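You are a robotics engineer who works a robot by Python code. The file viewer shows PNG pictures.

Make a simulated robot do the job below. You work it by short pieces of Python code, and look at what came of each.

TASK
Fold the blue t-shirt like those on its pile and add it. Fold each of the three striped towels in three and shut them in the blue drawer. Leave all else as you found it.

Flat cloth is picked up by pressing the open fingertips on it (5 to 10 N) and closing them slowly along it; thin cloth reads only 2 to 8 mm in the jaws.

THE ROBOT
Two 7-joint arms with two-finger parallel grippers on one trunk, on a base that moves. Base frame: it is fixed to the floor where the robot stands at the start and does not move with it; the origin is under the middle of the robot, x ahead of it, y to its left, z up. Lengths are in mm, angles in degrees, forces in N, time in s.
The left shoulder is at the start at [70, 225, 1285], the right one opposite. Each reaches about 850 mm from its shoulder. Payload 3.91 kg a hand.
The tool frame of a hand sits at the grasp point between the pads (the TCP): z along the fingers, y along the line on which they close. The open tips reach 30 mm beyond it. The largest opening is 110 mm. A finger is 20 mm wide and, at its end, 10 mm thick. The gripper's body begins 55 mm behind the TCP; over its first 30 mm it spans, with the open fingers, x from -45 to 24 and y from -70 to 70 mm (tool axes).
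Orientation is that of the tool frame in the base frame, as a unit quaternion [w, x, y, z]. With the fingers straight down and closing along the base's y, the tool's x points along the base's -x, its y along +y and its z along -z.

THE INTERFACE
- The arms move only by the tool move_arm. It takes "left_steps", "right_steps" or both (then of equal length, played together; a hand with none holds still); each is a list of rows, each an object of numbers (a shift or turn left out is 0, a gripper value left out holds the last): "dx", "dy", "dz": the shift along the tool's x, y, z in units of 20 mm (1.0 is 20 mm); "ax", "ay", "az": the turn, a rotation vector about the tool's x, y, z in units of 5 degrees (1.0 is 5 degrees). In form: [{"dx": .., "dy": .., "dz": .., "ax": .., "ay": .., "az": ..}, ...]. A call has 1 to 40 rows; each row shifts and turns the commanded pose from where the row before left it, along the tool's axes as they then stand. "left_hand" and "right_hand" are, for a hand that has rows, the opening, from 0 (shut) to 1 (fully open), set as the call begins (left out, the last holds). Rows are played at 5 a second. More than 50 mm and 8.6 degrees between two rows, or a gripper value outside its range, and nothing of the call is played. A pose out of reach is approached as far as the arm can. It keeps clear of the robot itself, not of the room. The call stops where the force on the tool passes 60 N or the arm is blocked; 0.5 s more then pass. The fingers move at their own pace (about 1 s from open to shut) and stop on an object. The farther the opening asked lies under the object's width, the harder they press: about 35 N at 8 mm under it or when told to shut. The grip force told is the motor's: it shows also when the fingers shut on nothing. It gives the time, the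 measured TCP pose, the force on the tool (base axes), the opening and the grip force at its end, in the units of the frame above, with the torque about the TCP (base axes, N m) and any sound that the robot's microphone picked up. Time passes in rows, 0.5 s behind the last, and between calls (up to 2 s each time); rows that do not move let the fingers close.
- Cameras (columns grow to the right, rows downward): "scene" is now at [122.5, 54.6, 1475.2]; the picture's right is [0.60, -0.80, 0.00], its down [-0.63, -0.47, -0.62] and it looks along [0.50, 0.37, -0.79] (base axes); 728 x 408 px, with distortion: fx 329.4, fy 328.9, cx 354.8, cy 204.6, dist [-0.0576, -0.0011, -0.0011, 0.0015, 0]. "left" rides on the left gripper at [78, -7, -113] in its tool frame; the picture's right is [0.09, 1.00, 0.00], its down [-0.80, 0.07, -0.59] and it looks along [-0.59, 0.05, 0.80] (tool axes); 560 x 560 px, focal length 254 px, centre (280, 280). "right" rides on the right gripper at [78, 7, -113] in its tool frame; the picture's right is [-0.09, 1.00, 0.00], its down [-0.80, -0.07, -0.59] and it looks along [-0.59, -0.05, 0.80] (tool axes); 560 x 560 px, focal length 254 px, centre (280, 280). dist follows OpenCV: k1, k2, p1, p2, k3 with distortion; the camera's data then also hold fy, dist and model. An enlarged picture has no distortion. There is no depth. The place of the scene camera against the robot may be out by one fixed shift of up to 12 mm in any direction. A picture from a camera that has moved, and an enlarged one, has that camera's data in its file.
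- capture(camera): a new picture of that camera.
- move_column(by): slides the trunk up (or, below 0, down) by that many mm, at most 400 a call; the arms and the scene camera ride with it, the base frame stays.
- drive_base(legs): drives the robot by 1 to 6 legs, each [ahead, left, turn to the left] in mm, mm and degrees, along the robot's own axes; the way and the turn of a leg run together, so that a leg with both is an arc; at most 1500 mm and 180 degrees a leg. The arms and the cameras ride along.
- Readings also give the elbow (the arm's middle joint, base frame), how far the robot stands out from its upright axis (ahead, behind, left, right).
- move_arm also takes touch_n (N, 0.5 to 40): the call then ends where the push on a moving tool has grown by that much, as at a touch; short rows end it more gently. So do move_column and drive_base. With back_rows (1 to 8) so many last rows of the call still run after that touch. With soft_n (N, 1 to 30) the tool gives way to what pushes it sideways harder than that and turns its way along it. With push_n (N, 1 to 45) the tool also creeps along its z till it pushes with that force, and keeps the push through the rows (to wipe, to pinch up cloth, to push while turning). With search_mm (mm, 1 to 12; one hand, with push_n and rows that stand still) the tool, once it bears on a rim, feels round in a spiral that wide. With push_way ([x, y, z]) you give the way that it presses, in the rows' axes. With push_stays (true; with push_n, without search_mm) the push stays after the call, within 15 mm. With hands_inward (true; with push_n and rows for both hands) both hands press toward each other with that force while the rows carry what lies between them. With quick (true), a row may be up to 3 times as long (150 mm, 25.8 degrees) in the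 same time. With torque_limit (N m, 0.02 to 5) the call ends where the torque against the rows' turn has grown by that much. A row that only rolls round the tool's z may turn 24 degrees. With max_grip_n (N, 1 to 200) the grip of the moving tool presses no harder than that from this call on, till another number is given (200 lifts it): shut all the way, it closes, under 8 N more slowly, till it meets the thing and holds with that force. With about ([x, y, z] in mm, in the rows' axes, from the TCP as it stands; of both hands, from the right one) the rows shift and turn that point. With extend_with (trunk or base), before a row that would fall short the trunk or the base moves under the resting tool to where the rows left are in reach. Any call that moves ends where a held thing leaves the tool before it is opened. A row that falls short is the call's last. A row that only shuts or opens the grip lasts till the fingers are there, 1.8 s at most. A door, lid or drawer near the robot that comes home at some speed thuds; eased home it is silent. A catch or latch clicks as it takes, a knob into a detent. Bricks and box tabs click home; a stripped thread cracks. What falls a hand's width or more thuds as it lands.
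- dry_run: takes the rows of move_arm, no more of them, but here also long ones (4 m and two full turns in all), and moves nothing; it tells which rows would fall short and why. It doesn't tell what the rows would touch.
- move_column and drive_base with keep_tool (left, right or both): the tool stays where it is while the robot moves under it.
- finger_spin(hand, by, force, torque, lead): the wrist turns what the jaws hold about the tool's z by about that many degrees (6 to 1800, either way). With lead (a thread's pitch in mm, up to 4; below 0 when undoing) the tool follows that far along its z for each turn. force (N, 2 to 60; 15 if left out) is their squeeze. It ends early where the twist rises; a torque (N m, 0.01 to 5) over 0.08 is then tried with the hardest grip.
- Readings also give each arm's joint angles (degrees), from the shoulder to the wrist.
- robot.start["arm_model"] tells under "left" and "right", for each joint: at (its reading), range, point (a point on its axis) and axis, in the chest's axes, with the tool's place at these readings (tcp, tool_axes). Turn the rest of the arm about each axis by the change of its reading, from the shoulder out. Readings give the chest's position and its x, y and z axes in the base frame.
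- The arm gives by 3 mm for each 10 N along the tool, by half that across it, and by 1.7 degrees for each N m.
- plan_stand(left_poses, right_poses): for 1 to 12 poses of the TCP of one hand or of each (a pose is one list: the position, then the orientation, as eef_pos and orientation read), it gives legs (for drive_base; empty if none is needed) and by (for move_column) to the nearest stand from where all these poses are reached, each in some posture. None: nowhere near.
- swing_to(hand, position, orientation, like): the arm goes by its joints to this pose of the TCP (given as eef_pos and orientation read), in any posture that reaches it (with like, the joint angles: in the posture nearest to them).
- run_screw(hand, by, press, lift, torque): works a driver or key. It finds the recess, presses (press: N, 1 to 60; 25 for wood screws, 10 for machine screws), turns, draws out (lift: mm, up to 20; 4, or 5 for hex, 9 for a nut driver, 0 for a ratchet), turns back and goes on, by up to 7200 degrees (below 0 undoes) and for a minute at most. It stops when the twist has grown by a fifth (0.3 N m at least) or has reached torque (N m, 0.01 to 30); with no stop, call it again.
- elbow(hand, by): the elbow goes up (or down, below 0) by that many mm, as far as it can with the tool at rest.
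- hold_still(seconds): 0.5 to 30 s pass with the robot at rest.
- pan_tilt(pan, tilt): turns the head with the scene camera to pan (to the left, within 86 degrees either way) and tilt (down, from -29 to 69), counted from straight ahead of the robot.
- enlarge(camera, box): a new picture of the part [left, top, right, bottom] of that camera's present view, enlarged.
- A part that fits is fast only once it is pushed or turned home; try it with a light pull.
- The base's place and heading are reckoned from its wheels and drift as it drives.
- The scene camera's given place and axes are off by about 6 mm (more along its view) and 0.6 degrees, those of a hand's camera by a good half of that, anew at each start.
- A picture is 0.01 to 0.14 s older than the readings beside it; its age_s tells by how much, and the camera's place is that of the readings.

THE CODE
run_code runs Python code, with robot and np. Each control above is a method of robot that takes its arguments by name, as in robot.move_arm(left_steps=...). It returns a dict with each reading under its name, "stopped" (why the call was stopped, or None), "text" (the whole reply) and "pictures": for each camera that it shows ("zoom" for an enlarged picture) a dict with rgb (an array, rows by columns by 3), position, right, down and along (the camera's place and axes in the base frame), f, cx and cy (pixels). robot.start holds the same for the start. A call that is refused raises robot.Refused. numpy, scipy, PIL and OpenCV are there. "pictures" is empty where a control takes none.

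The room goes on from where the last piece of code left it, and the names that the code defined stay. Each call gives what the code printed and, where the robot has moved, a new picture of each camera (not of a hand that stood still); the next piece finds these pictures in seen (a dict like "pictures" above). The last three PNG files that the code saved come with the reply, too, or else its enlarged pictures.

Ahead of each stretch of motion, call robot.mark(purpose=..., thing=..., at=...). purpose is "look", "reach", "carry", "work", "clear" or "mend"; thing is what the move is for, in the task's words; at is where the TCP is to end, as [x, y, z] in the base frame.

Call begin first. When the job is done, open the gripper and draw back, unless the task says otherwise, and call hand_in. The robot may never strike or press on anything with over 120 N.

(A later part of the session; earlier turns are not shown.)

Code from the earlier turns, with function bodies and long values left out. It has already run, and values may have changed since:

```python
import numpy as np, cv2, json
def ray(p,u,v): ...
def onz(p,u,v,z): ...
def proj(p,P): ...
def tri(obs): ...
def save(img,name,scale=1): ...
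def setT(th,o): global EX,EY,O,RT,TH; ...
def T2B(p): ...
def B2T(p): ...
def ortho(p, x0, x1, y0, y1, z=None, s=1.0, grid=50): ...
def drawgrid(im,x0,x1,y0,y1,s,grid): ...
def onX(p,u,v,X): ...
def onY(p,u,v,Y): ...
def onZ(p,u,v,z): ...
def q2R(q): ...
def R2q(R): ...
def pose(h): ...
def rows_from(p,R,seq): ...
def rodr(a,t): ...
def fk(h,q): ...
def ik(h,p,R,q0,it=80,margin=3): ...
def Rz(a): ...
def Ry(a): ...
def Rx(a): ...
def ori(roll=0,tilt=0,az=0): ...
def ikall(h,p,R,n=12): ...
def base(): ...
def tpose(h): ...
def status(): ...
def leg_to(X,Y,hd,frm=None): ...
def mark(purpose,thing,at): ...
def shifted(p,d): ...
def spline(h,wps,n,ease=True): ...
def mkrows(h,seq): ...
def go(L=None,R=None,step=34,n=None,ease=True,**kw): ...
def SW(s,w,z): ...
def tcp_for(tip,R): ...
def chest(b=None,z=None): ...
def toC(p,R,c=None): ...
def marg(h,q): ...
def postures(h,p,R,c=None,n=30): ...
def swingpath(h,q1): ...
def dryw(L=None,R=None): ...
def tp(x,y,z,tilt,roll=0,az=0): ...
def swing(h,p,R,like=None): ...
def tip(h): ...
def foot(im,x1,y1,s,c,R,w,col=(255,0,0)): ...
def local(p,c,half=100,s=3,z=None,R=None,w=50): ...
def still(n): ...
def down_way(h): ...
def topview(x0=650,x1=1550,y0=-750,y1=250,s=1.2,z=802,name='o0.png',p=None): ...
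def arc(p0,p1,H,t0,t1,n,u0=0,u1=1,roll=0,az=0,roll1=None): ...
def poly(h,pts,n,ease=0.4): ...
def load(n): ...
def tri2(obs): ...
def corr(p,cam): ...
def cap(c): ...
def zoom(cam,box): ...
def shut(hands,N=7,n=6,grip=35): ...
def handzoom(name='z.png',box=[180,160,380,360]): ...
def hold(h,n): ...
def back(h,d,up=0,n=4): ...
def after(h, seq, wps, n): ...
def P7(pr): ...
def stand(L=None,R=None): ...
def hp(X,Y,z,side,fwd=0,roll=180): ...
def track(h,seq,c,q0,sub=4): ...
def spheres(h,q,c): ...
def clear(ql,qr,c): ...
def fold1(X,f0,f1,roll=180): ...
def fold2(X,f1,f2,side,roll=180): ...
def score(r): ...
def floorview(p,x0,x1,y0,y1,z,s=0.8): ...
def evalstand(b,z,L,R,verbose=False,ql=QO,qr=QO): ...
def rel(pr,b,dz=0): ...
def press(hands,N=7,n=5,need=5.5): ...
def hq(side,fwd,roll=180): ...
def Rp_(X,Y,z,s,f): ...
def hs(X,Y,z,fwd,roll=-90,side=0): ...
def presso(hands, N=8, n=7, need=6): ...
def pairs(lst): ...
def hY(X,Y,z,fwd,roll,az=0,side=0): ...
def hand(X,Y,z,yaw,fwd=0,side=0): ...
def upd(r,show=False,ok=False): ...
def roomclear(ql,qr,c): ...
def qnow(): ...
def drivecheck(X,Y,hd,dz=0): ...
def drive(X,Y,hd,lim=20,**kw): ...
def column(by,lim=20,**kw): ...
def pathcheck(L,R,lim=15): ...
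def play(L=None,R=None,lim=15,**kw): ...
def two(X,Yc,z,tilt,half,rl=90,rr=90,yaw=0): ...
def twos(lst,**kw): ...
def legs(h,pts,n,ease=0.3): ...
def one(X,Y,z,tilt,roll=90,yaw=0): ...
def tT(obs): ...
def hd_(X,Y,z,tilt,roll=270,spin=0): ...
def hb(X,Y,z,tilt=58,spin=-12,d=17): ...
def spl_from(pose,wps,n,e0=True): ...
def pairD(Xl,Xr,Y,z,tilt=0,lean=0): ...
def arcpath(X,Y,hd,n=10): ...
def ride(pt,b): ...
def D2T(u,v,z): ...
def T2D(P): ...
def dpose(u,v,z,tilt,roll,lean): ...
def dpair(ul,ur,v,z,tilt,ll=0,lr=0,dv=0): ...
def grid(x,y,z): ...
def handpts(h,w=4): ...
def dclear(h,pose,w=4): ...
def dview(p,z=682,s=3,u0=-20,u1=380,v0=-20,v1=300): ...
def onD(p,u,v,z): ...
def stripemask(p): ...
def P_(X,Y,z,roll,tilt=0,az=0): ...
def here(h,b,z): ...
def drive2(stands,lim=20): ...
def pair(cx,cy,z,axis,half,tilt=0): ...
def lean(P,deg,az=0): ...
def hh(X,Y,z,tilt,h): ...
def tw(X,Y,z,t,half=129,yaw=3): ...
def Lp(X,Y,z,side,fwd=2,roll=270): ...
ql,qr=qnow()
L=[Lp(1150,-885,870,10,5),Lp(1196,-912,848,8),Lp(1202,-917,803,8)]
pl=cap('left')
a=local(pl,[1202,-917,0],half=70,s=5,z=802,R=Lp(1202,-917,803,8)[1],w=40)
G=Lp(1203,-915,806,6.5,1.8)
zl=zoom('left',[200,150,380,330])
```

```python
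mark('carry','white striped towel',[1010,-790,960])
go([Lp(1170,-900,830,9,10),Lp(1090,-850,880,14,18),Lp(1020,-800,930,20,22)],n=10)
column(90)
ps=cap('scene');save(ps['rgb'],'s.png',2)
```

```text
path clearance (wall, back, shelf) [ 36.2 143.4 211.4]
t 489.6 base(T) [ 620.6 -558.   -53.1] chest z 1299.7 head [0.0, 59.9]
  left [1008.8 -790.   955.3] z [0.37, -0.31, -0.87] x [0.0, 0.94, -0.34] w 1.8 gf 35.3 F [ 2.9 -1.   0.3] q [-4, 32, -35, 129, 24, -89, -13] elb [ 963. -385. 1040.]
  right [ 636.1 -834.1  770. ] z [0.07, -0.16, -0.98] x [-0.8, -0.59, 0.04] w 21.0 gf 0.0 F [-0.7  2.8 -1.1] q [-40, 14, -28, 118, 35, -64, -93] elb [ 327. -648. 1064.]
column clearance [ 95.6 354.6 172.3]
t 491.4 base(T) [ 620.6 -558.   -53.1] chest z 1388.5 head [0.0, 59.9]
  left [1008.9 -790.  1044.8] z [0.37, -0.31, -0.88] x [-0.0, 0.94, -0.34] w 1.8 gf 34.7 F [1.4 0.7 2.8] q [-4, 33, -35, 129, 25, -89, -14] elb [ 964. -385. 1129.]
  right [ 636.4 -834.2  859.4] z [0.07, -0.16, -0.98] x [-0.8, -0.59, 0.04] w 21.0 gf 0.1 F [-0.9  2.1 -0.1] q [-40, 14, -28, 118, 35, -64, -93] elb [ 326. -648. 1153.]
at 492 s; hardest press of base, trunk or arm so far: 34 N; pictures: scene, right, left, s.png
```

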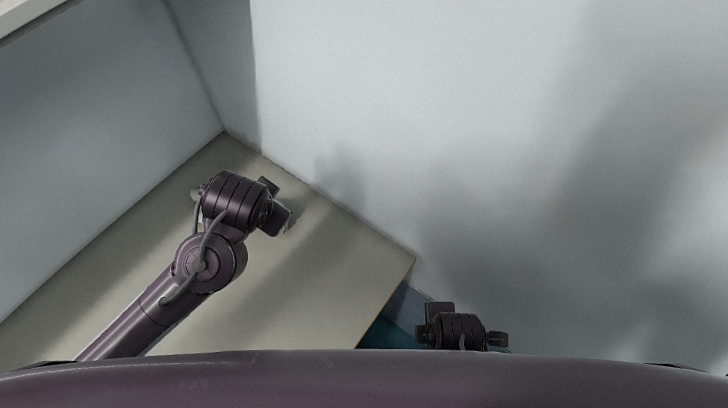

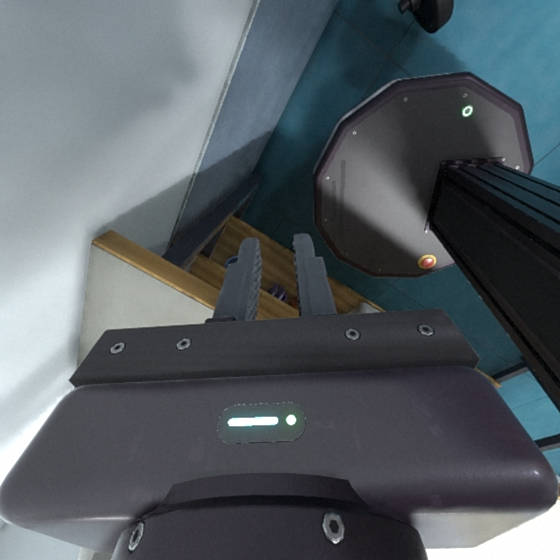

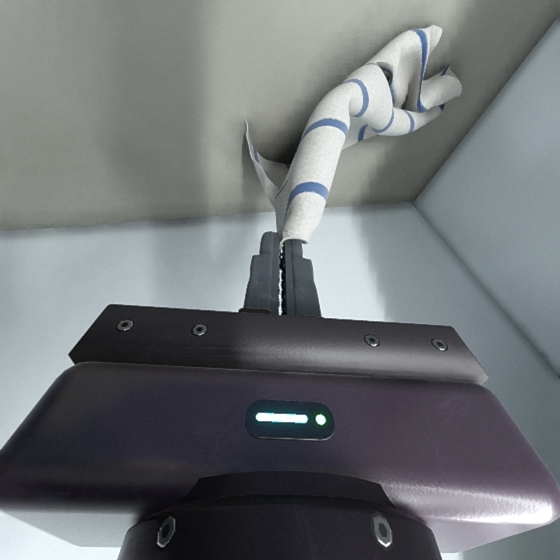

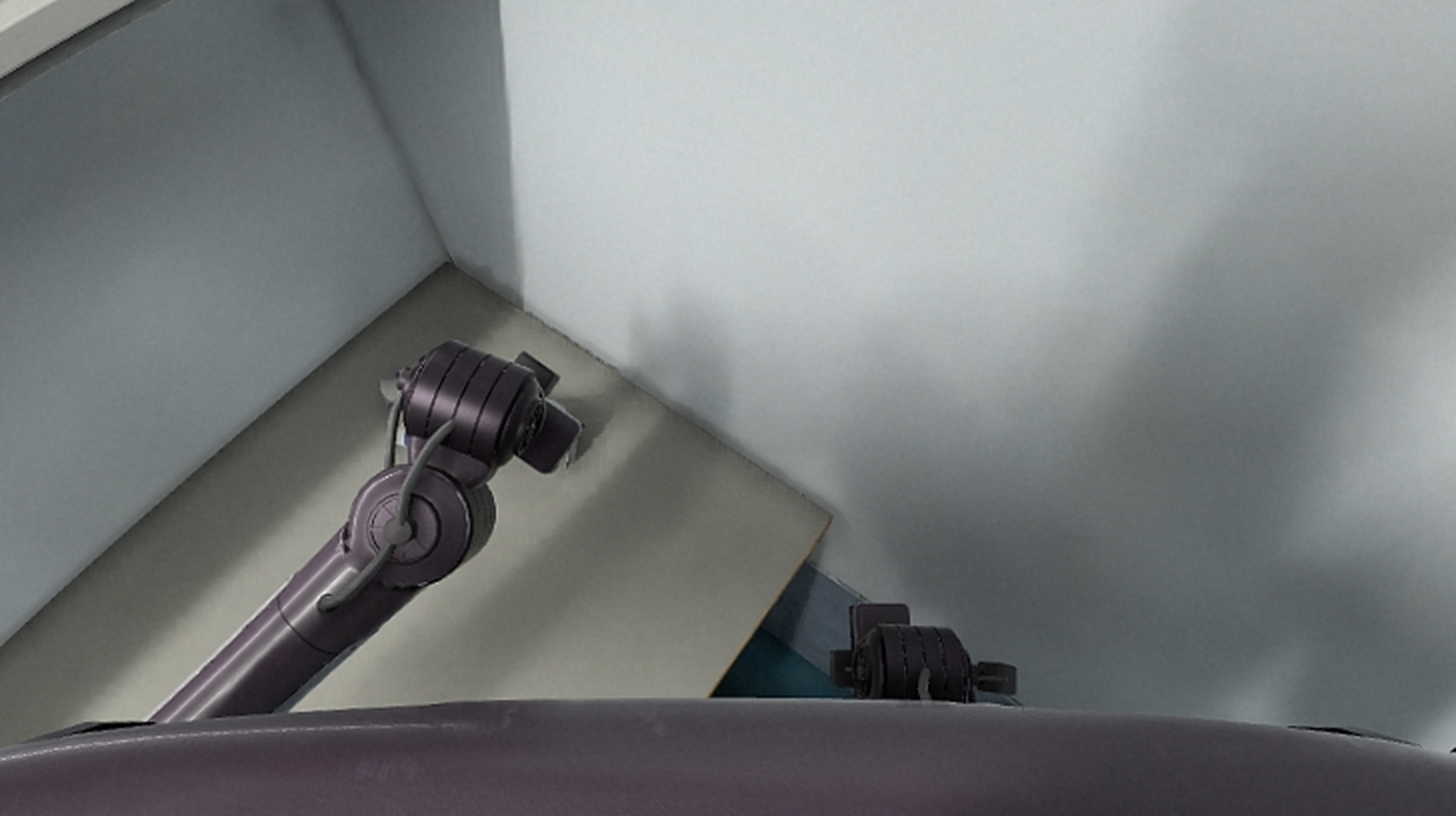

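```python
mark('carry','white striped towel',[955,-80,1045])
drive2([(535,-262,1)])
ps=cap('scene');save(ps['rgb'],'s.png',2)
```

```text
clearance wall,back,shelf,mast-table,mast-drawer,base-shelves,dumbbell [ 94. 309. 153.  58. 178. 113.  84.]
t 495.1 base(T) [ 535.2 -262.8    1.9] chest z 1388.5 head [0.0, 59.9]
  left [ 950.6  -83.9 1045.6] z [0.47, 0.12, -0.87] x [-0.77, 0.55, -0.34] w 1.8 gf 35.6 F [0.  0.3 1.2] q [-4, 33, -35, 129, 25, -89, -14] elb [ 596.  114. 1130.]
  right [ 771.2 -413.1  860. ] z [0.17, -0.03, -0.98] x [0.02, -1.0, 0.04] w 21.0 gf 0.1 F [-1.   0.9 -0.3] q [-40, 15, -28, 118, 35, -64, -93] elb [ 441. -560. 1153.]
at 495 s; hardest press of base, trunk or arm so far: 34 N; pictures: scene, right, left, s.png
```

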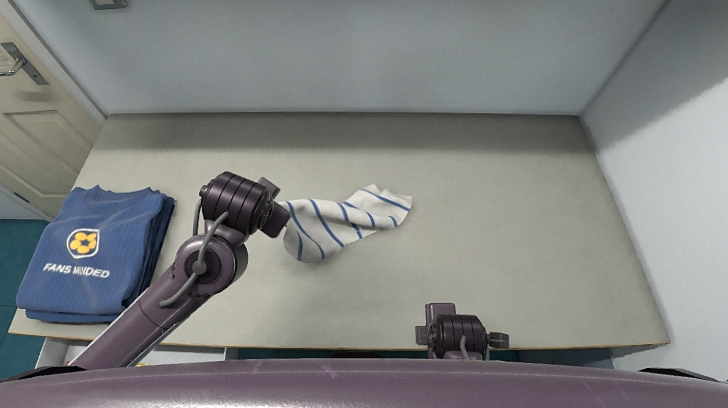

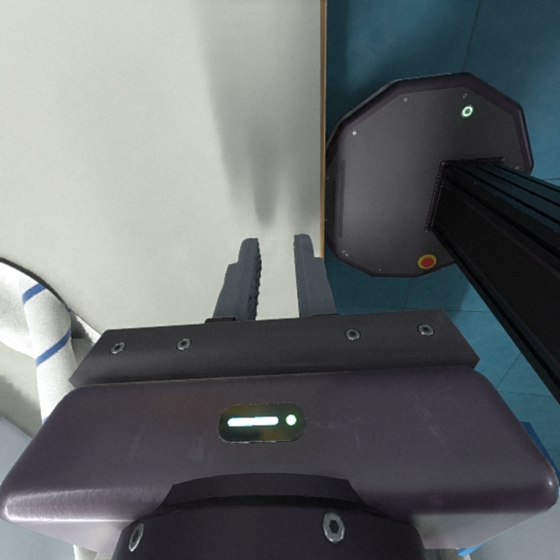

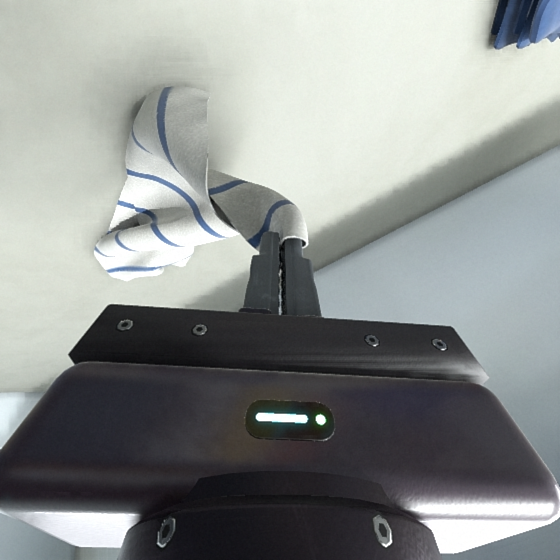

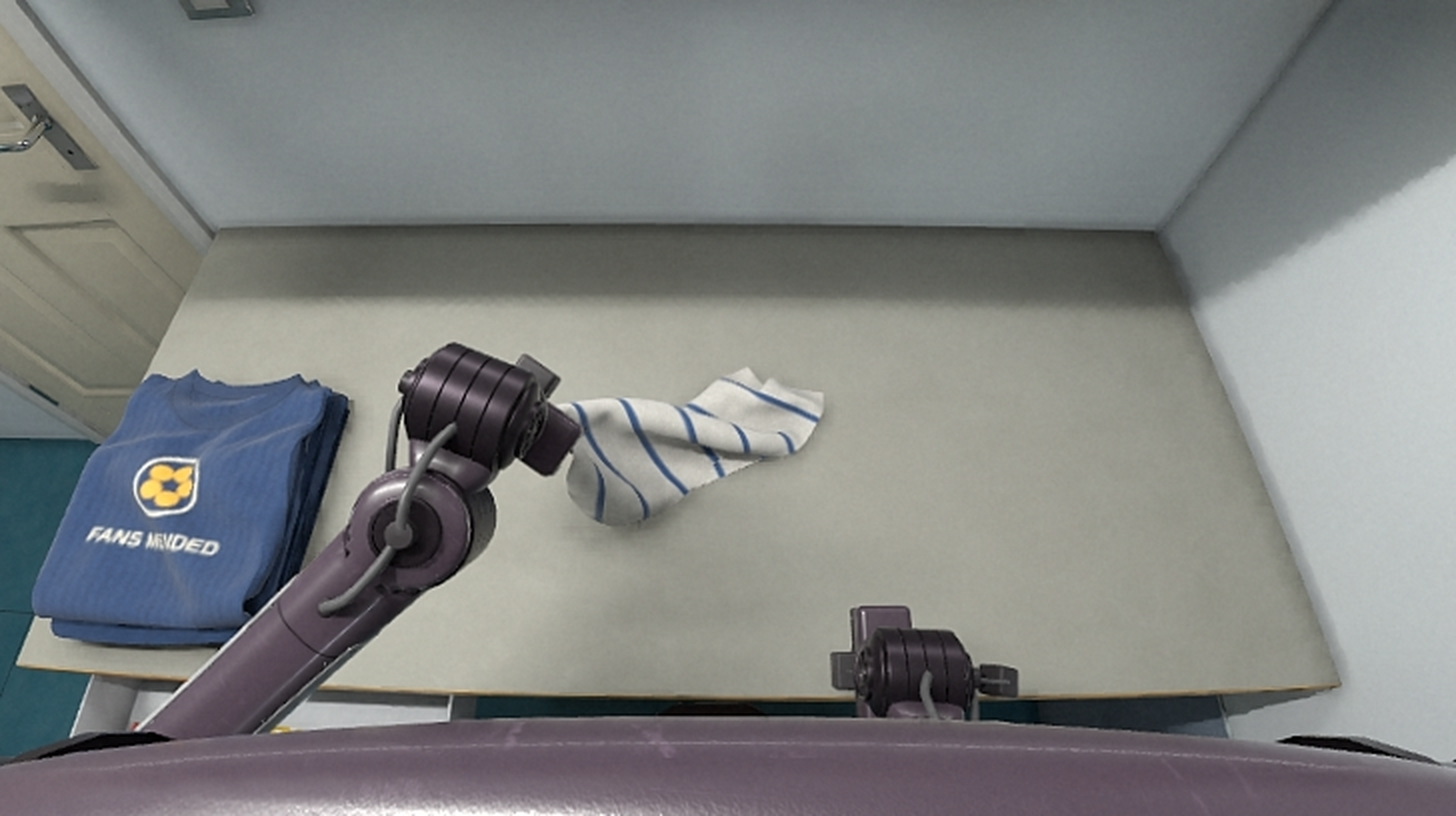

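```python
zs=zoom('scene',[260,175,430,275]);save(zs['rgb'],'z.png',2)
zl=zoom('left',[80,60,330,310]);save(zl['rgb'],'z1.png',1.8)
pr=cap('right');print([onZ(pr,u,v,800).round() for u,v in[(321,2),(321,255)]])
```

```text
[array([ 754., -528.,  800.]), array([ 751., -394.,  800.])]
at 495 s; hardest press of base, trunk or arm so far: 34 N; pictures: z.png, z1.png
```

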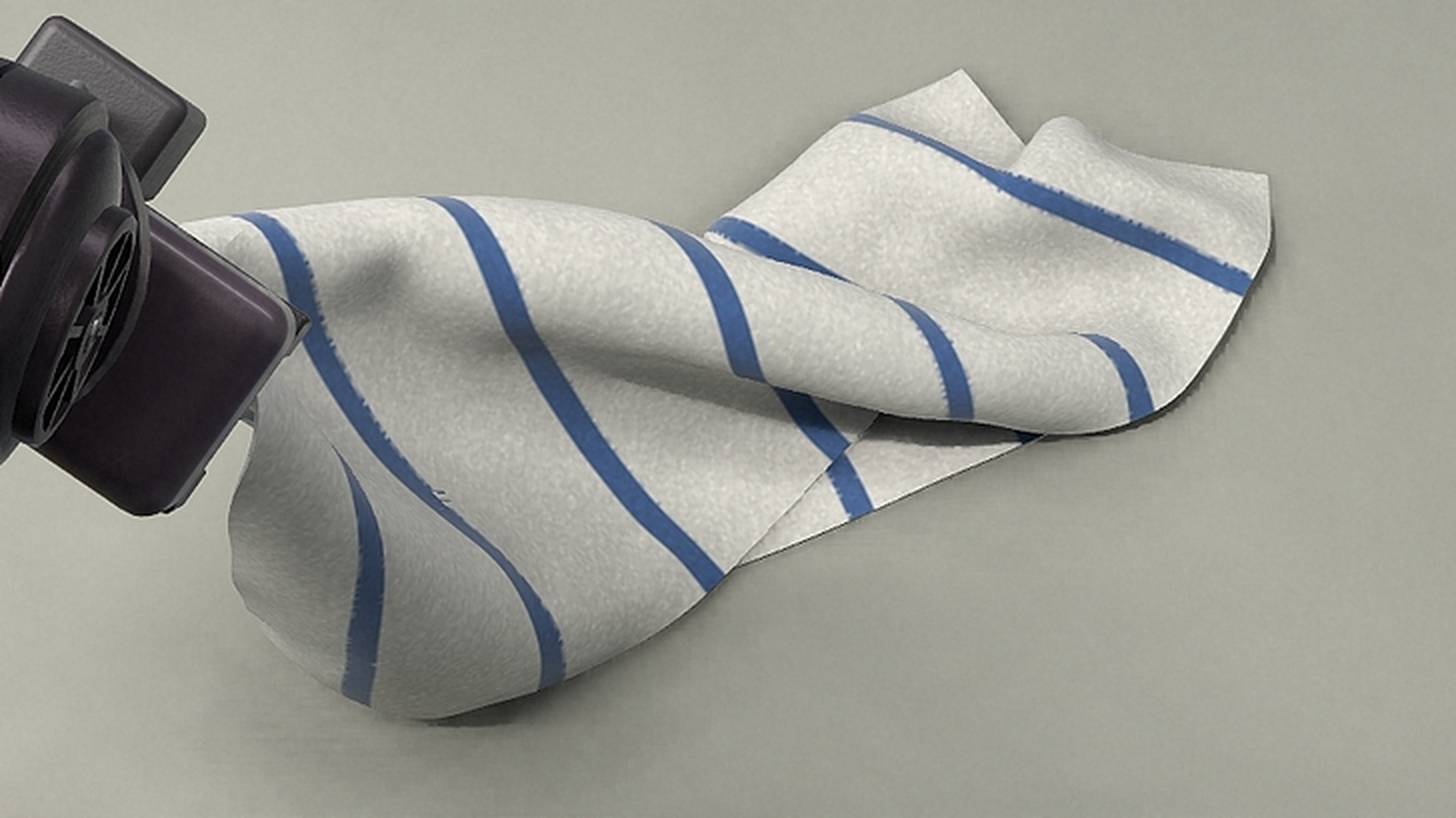

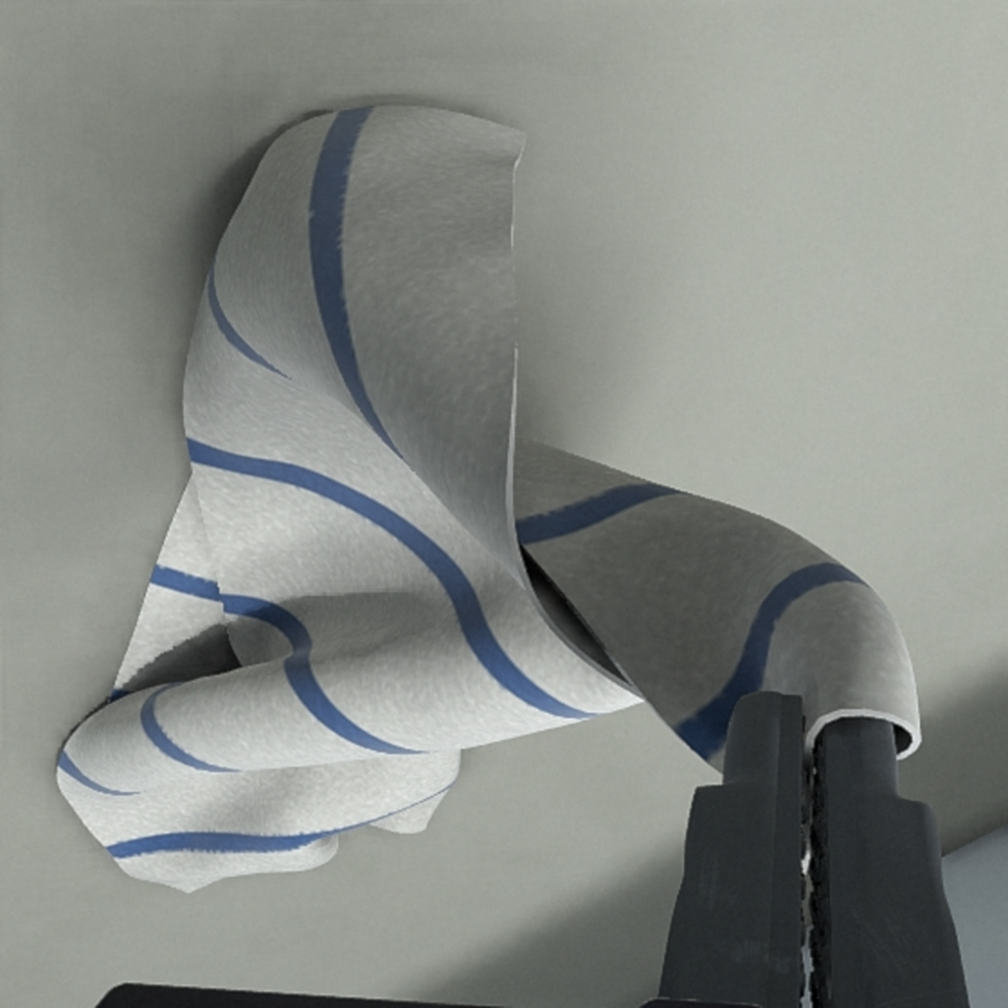

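```python
print([onZ(zs,u/2,v/2,802).round() for u,v in[(962,69),(1025,142),(850,120),(1269,176),(1150,160),(1272,245)]])
pl=cap('left');print('left cam',[onZ(zl,u/1.8,v/1.8,802).round() for u,v in[(422,832),(188,891)]])
print('C2',tT([(zl,524/1.8,133/1.8),(zs,232/2,585/2)]))
topview(850,1250,-450,-20,s=2.4,z=803,p=zs)
```

```text
[array([1170., -299.,  802.]), array([1141., -321.,  802.]), array([1148., -261.,  802.]), array([1129., -403.,  802.]), array([1135., -363.,  802.]), array([1103., -402.,  802.])]
left cam [array([1170., -295.,  802.]), array([1128., -390.,  802.])]
C2 (array([954.2, -82.6, 835. ]), [4.0, 4.0])
at 495 s; hardest press of base, trunk or arm so far: 34 N; pictures: o0.png
```

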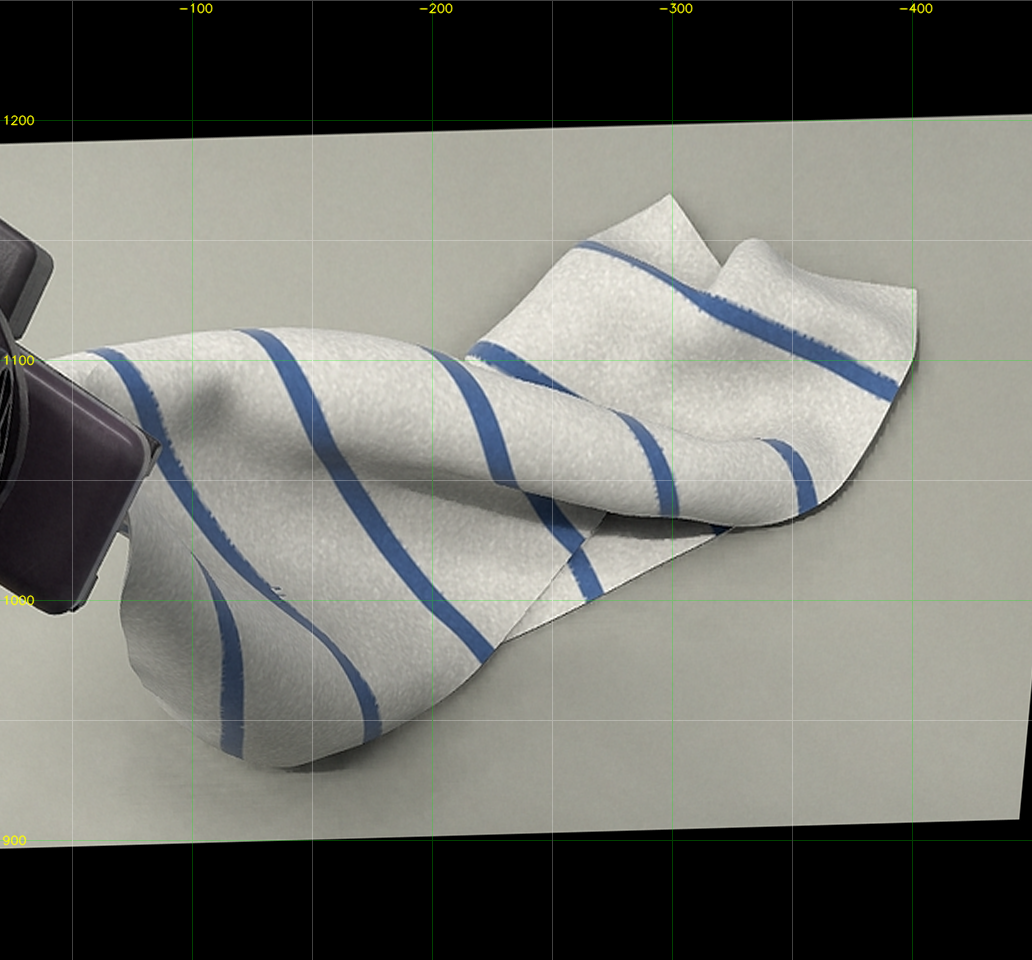

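```python
z1=zoom('scene',[335,178,425,238]);save(z1['rgb'],'z.png',2)
z2=zoom('left',[85,190,215,290]);save(z2['rgb'],'z1.png',1.8)
z3=zoom('right',[0,245,130,430]);save(z3['rgb'],'z2.png',1.6)
```

```text
at 495 s; hardest press of base, trunk or arm so far: 34 N; pictures: z.png, z1.png, z2.png
```

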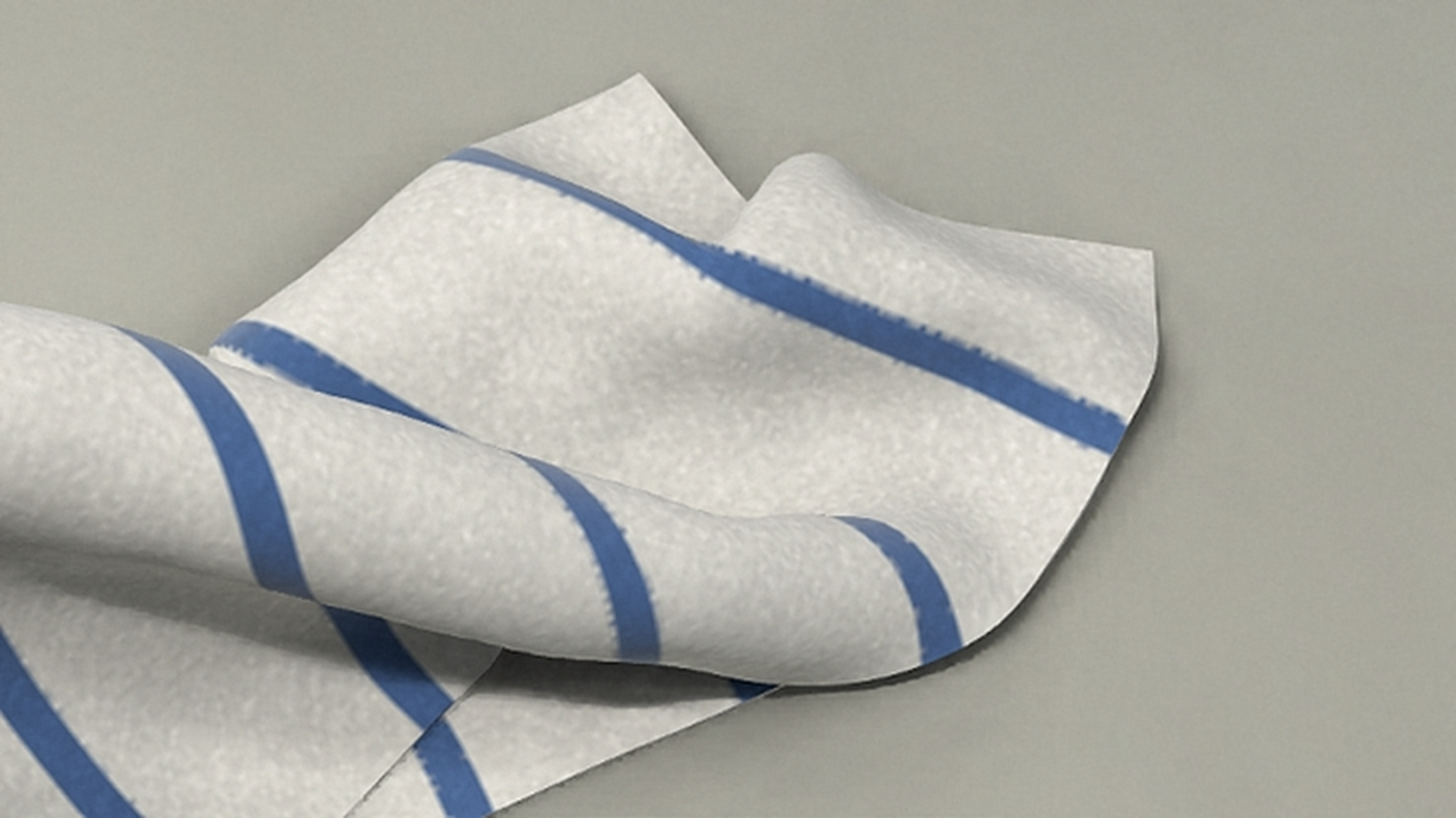

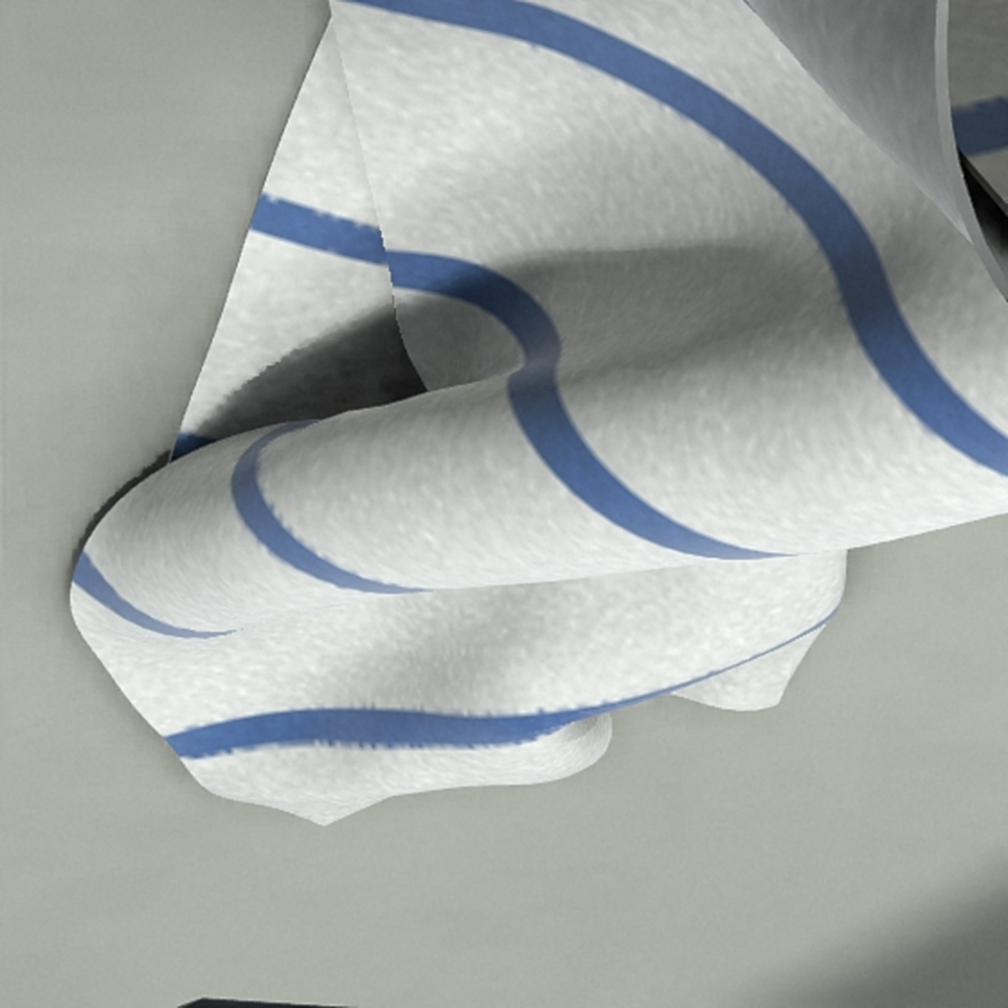

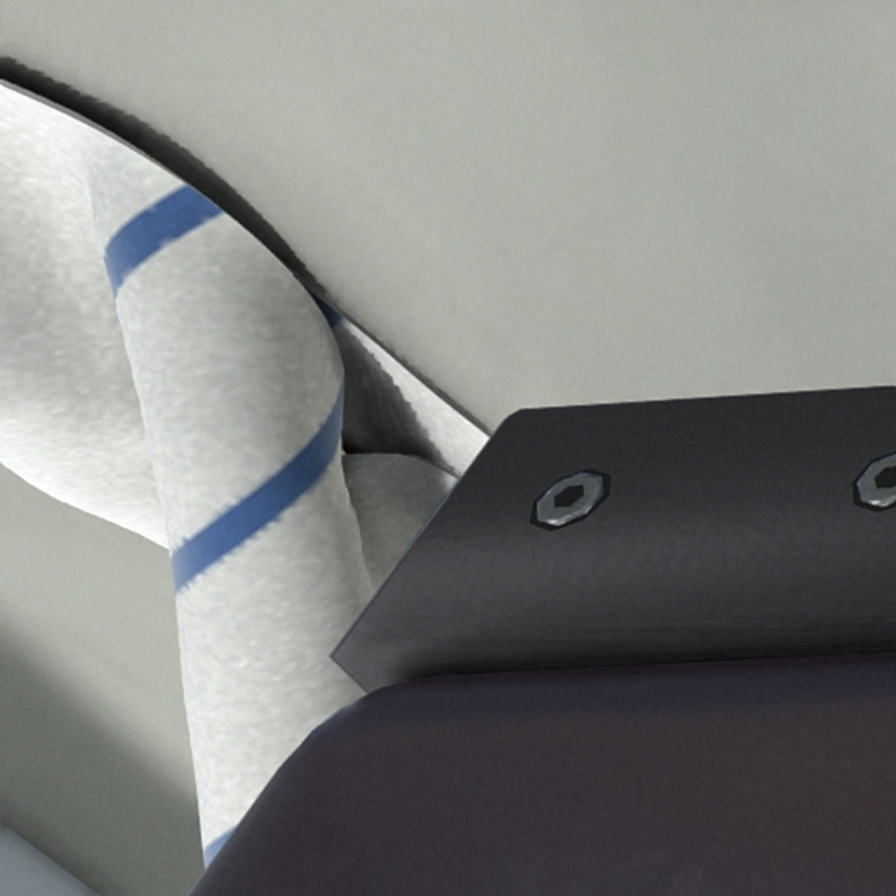

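```python
pL_,RL_=tpose('left');ql,qr=qnow()
def at(t,R): return (tcp_for(t,R),R)
R2=ori(280,20,20);R3=ori(265,12,0)
L=[at([880,-5,1025],ori(305,26,15)),at([820,55,1010],R2),at([800,95,900],R3),at([800,105,840],R3)]
print(evalstand(base(),1388,L,[tpose('right')]*4,True,ql,qr))
ps=cap('scene');print('pile corner',onZ(ps,122,323,800),onZ(ps,174,200,800))
dryw(spline('left',L,16))
```

```text
[-24.  33. -25. 141.  63. -86. -80.] 0 [-39.  17. -29. 118.  34. -66. -90.] 0 [272.  18. 341. 503. 298.]
[ -32.   21.   -9.  141.   81.  -90. -142.] 7 [-37.  21. -31. 118.  30. -67. -82.] 0 [334.  20. 319. 539. 331.]
[ -22.  -20.   25.  123.   41.  -86. -169.] 12 [-36.  24. -32. 118.  26. -68. -75.] 0 [253. -48. 305. 542. 369.]
[-25. -13.  43. 111. -49. -69. -91.] 17 [-35.  27. -33. 118.  23. -68. -70.] 0 [297. -35. 293. 551. 421.]
[17, 0, 3, 26, 253, -48, 293, 503, 298]
pile corner [768.5 280.4 800. ] [1100.8  252.3  800. ]
DRY: left hand would fall short: row 12, 13, 14, 15, 16 (row 12: the arm would meet the robot's body; short by 35.0 mm and 4.0 degrees; another posture of the arm reaches the last pose; with extend_with the robot looks for a place from which the rows are in reach)
at 495 s; hardest press of base, trunk or arm so far: 34 N; pictures: scene
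```

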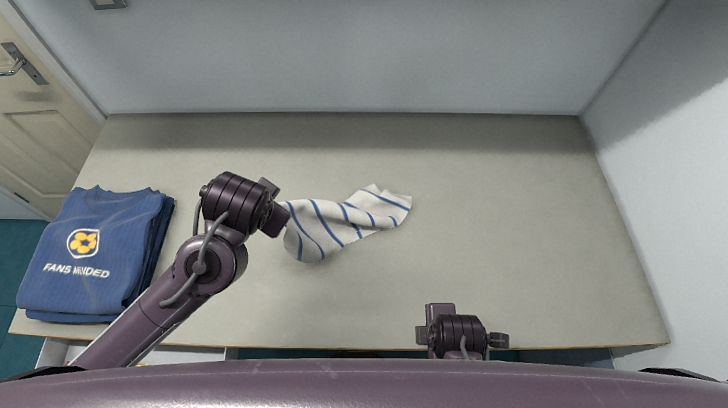

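```python
for roll,t1,t2 in[(320,22,14),(335,22,16),(300,22,16)]:
    L=[at([900,-5,965],ori(roll,26,25)),at([840,80,890],ori(roll,t1,30)),at([800,135,842],ori(roll,t2,35))]
    print(evalstand(base(),1388,L,[tpose('right')]*3,False,ql,qr))
    ok=dryw(spline('left',L,13))
    if ok:break
if ok:
    mark('carry','white striped towel',L[-1][0])
    go(L,n=13)
    zs=zoom('scene',[150,190,430,350]);save(zs['rgb'],'z.png',2)
```

```text
[0, 0, 13, 26, 258, 18, 305, 488, 307]
DRY: every row is in reach
t 498.4 base(T) [ 535.1 -262.8    1.9] chest z 1388.2 head [0.0, 59.9]
  left [793.8 130.2 870.4] z [0.2, 0.14, -0.97] x [-0.76, 0.65, -0.06] w 1.8 gf 34.7 F [ 1.7 -0.8  2.2] q [-32, -8, 34, 114, -27, -66, -48] elb [ 458.  -76. 1126.]
  right [ 771.2 -413.3  859.9] z [0.17, -0.03, -0.98] x [0.02, -1.0, 0.04] w 21.0 gf 0.1 F [-0.8  1.6 -0.5] q [-40, 15, -28, 118, 35, -65, -93] elb [ 441. -560. 1152.]
at 499 s; hardest press of base, trunk or arm so far: 34 N; pictures: scene, left, z.png
```

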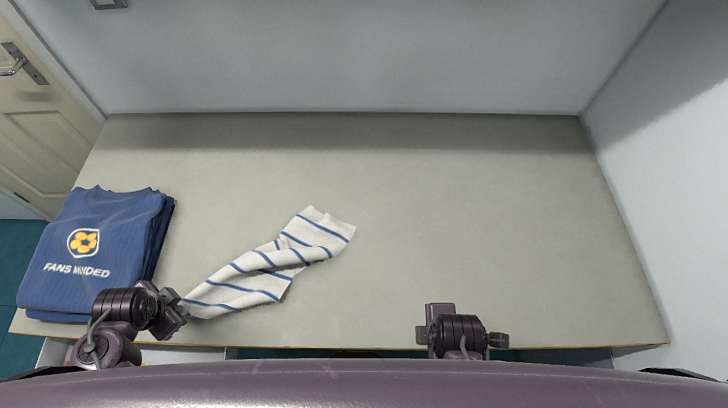

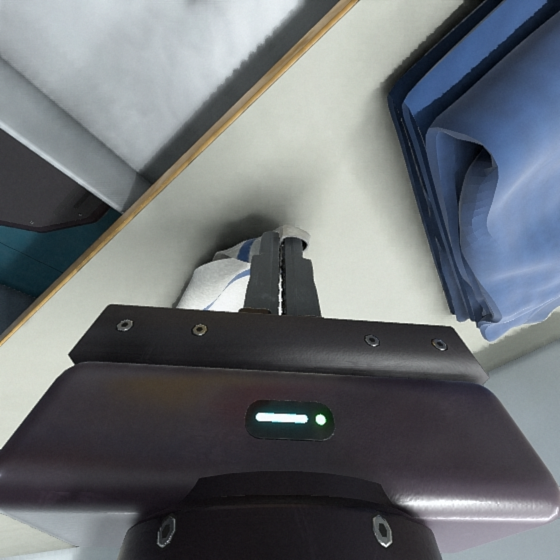

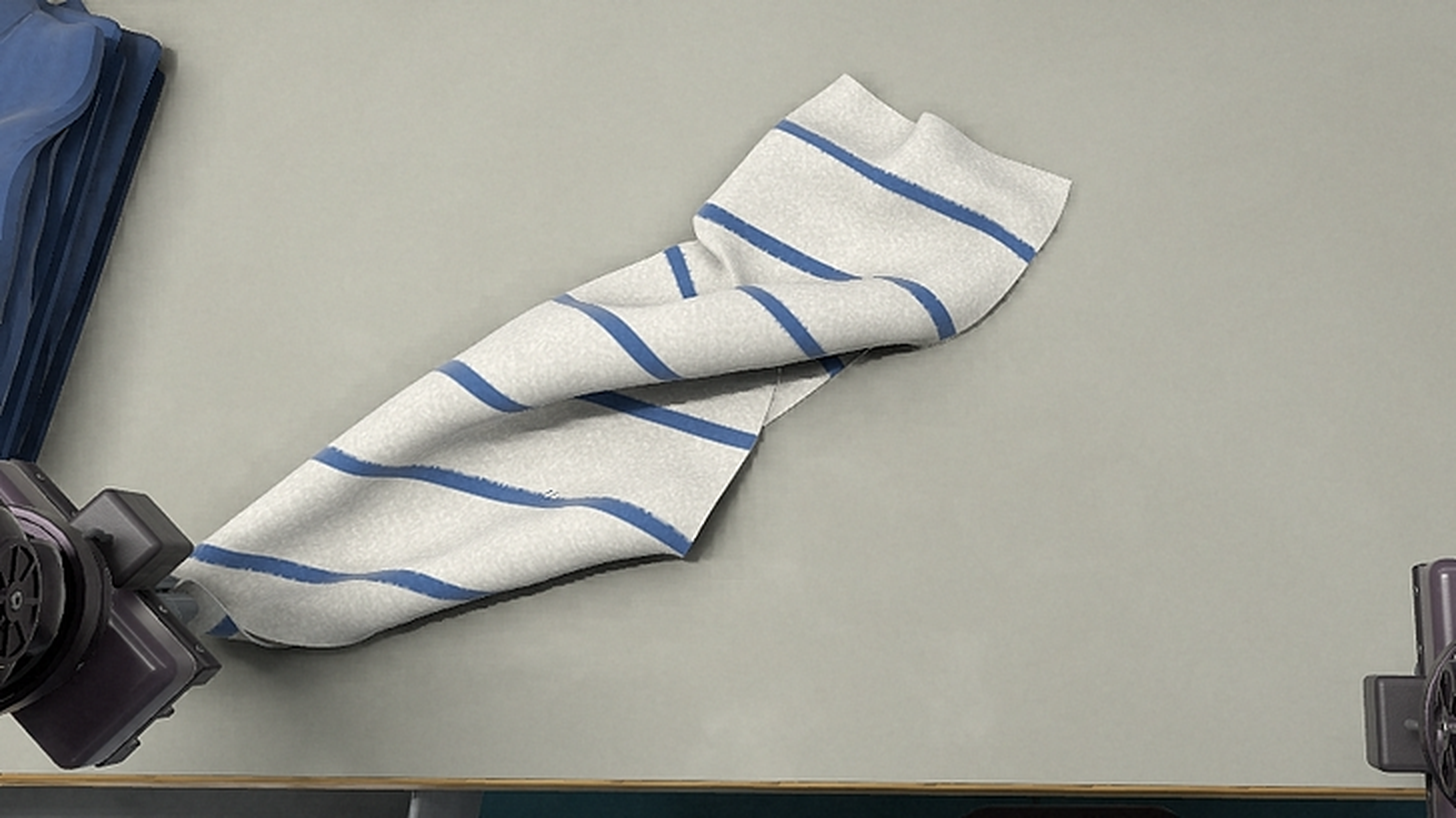

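```python
pts=[onZ(zs,u/2,v/2,806) for u,v in[(1072,181),(985,153),(1036,257),(845,73),(698,213),(868,350),(765,427)]];print(np.round(pts,1))
e=pts[1]-pts[0];print('edge az',np.degrees(np.arctan2(e[1],e[0])));e=pts[2]-pts[0];print('long az',np.degrees(np.arctan2(e[1],e[0])))
zs2=zoom('scene',[262,198,372,288]);topview(880,1150,-300,-40,s=3.5,z=805,p=zs2)
```

```text
[[1031.1 -254.6  806. ]
 [1046.3 -208.1  806. ]
 [ 987.4 -237.4  806. ]
 [1092.9 -129.3  806. ]
 [1007.1  -61.2  806. ]
 [ 935.1 -156.1  806. ]
 [ 894.6 -109.8  806. ]]
edge az 71.9423415560882
long az 158.4653117491155
at 499 s; hardest press of base, trunk or arm so far: 34 N; pictures: o0.png
```

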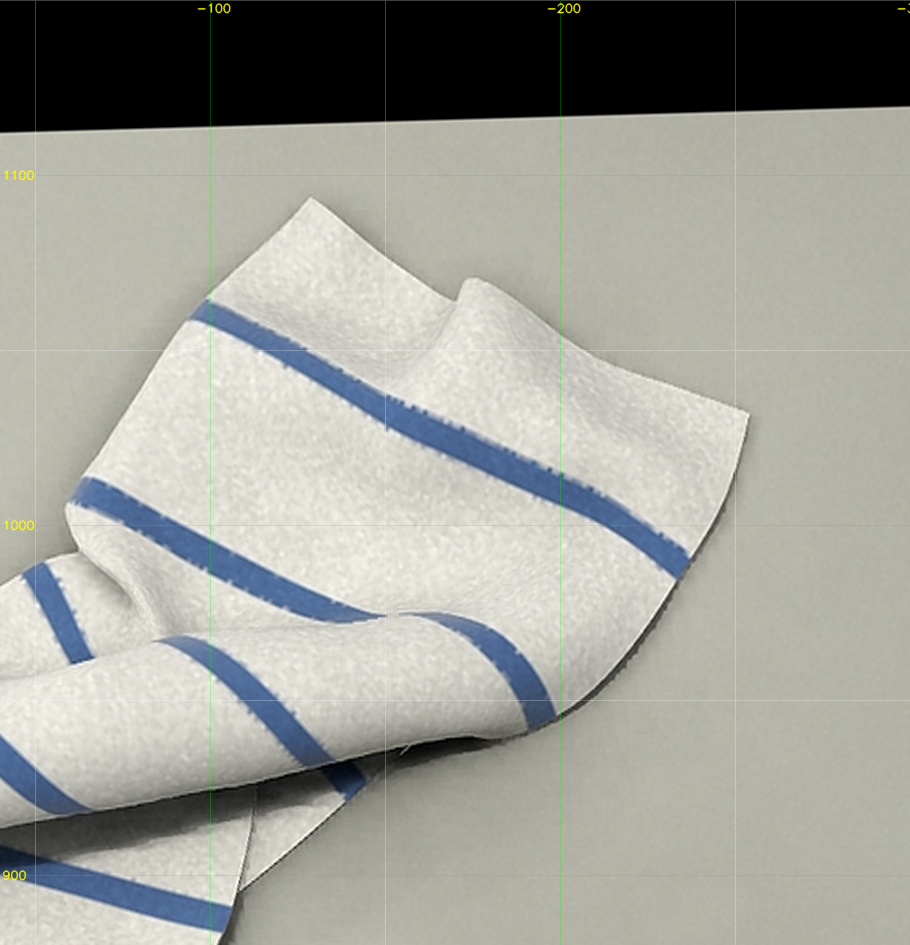

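```python
pL_,RL_=tpose('left');ql,qr=qnow()
G=P_(1030,-238,838,72,1.8,162)
Ls=hold('left',3)+[(pL_+[0,0,z],RL_) for z in(8,22,40)]
W=[at([880,30,915],ori(350,22,0)),at([980,-140,885],ori(400,14,-20)),G]
Ls+=spl_from(Ls[-1],W,20)
print(evalstand(base(),1388,Ls[5::4]+[G],[tpose('right')]*7,True,ql,qr))
if dryw(Ls):
    mark('reach','white striped towel',G[0])
    play(Ls,lg=0.365)
    pl=cap('left');save(local(pl,[1030,-238,0],half=70,s=5,z=803,R=G[1],w=40),'o0.png');zl=zoom('left',[150,110,450,370]);save(zl['rgb'],'z.png',1.5)
```

```text
[-28. -12.  39. 119. -38. -73. -43.] 0 [-39.  17. -29. 118.  34. -66. -90.] 0 [301. -34. 341. 561. 393.]
[-25. -18.  35. 123. -42. -75. -21.] 0 [-37.  21. -31. 118.  30. -67. -82.] 0 [270. -49. 320. 538. 359.]
[-27.  -4.  10. 122. -21. -74.  10.] 0 [-36.  24. -32. 118.  26. -68. -75.] 0 [274.  -1. 305. 503. 321.]
[-12.   1. -12. 108.   2. -81.  38.] 0 [-35.  27. -33. 118.  23. -68. -70.] 0 [207.  12. 294. 413. 280.]
[  5.  -3. -25.  86.  18. -85.  59.] 0 [-34.  29. -33. 119.  20. -68. -65.] 0 [140.   4. 284. 340. 258.]
[ 20. -13. -26.  60.  24. -84.  75.] 0 [-33.  30. -34. 119.  17. -69. -61.] 0 [152. -15. 276. 290. 249.]
[ 19. -13. -26.  60.  22. -85.  76.] 0 [-32.  32. -35. 119.  14. -69. -56.] 0 [152. -16. 268. 290. 249.]
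[0, 0, 5, 25, 140, -49, 268, 290, 249]
DRY: every row is in reach
t 507.2 base(T) [ 535.1 -262.8    1.9] chest z 1388.4 head [0.0, 59.9]
  left [1032.2 -237.5  867.1] z [-0.03, 0.01, -1.0] x [-0.31, -0.95, -0.0] w 39.8 gf 0.1 F [-0.8  0.2  1.4] q [19, -8, -24, 63, -12, -86, 108] elb [ 717.  -84. 1115.]
  right [ 771.8 -414.4  859.6] z [0.17, -0.03, -0.98] x [0.02, -1.0, 0.04] w 21.0 gf 0.2 F [-0.8  0.6 -0.2] q [-40, 15, -28, 118, 35, -64, -93] elb [ 440. -559. 1153.]
at 507 s; hardest press of base, trunk or arm so far: 34 N; pictures: scene, left, o0.png, z.png
```

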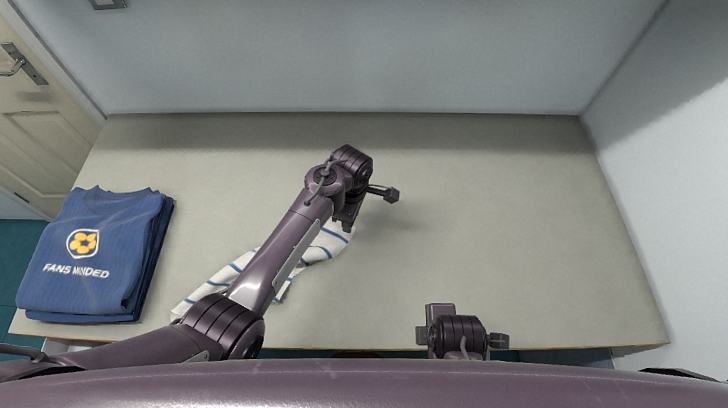

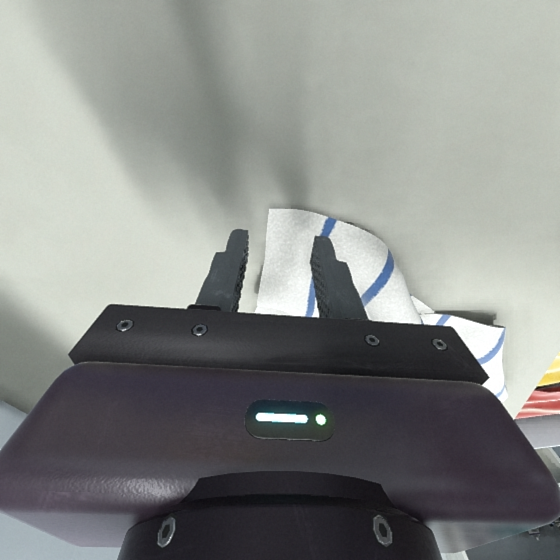

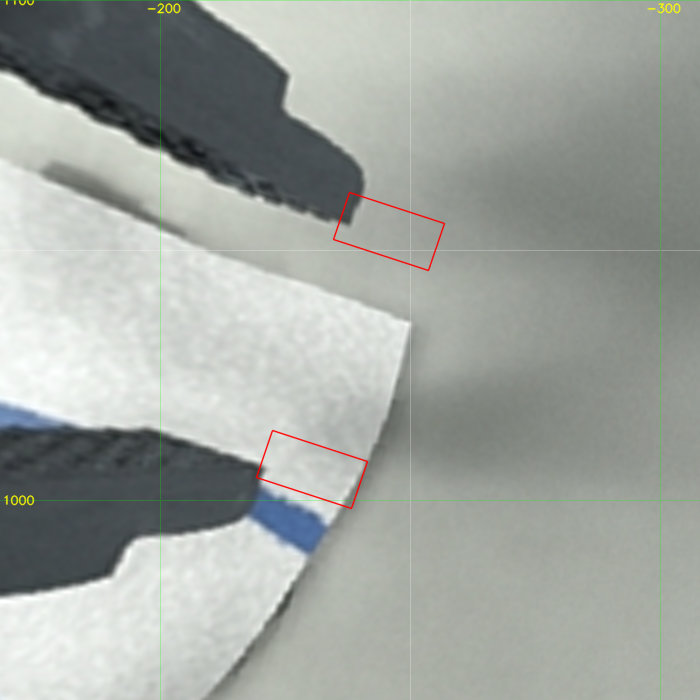

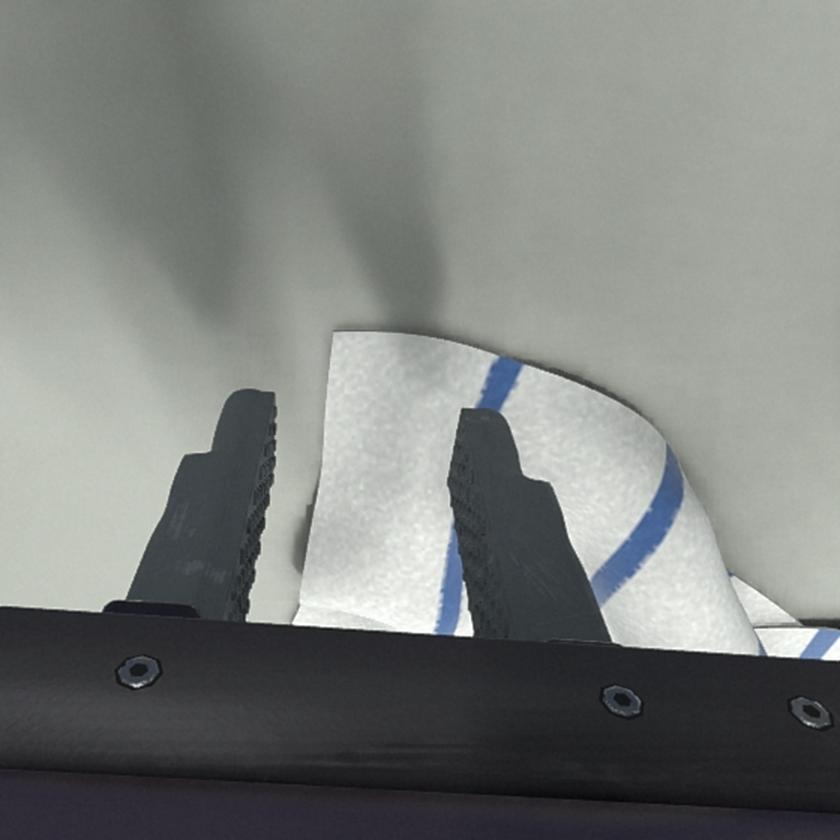

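```python
G=P_(1033,-235.5,805.5,72,1.8,162)
mark('reach','white striped towel',G[0])
go([G],n=4,show=False)
presso(['left'],8,6,6)
zl=zoom('left',[190,150,370,330])
r=upd(robot.move_arm(left_steps=still(6),left_hand=0,push_n=7,max_grip_n=45),True);print(tip('left'))
save(np.hstack([zl['rgb'],zoom('left',[190,150,370,330])['rgb']]),'z2.png',1.2)
```

```text
press [7.6] [array([1031.7, -236.2,  801.1])] [[-0.01, 0.18, 0.13]]
t 512.3 base(T) [ 535.1 -262.8    1.9] chest z 1388.3 head [0.0, 59.9]
  left [1032.9 -236.2  831.6] z [-0.03, 0.01, -1.0] x [-0.31, -0.95, 0.0] w 2.1 gf 35.1 F [0.1 0.1 7.1] q [22, -8, -25, 54, -16, -79, 112] elb [ 730.  -82. 1121.]
  right [ 771.4 -414.3  859.8] z [0.17, -0.03, -0.98] x [0.02, -1.0, 0.04] w 21.0 gf 0.0 F [-0.9  0.8 -0.3] q [-40, 15, -28, 118, 35, -64, -93] elb [ 440. -559. 1153.]
[1031.9 -236.   801.6]
at 512 s; hardest press of base, trunk or arm so far: 34 N; pictures: scene, left, z2.png
```

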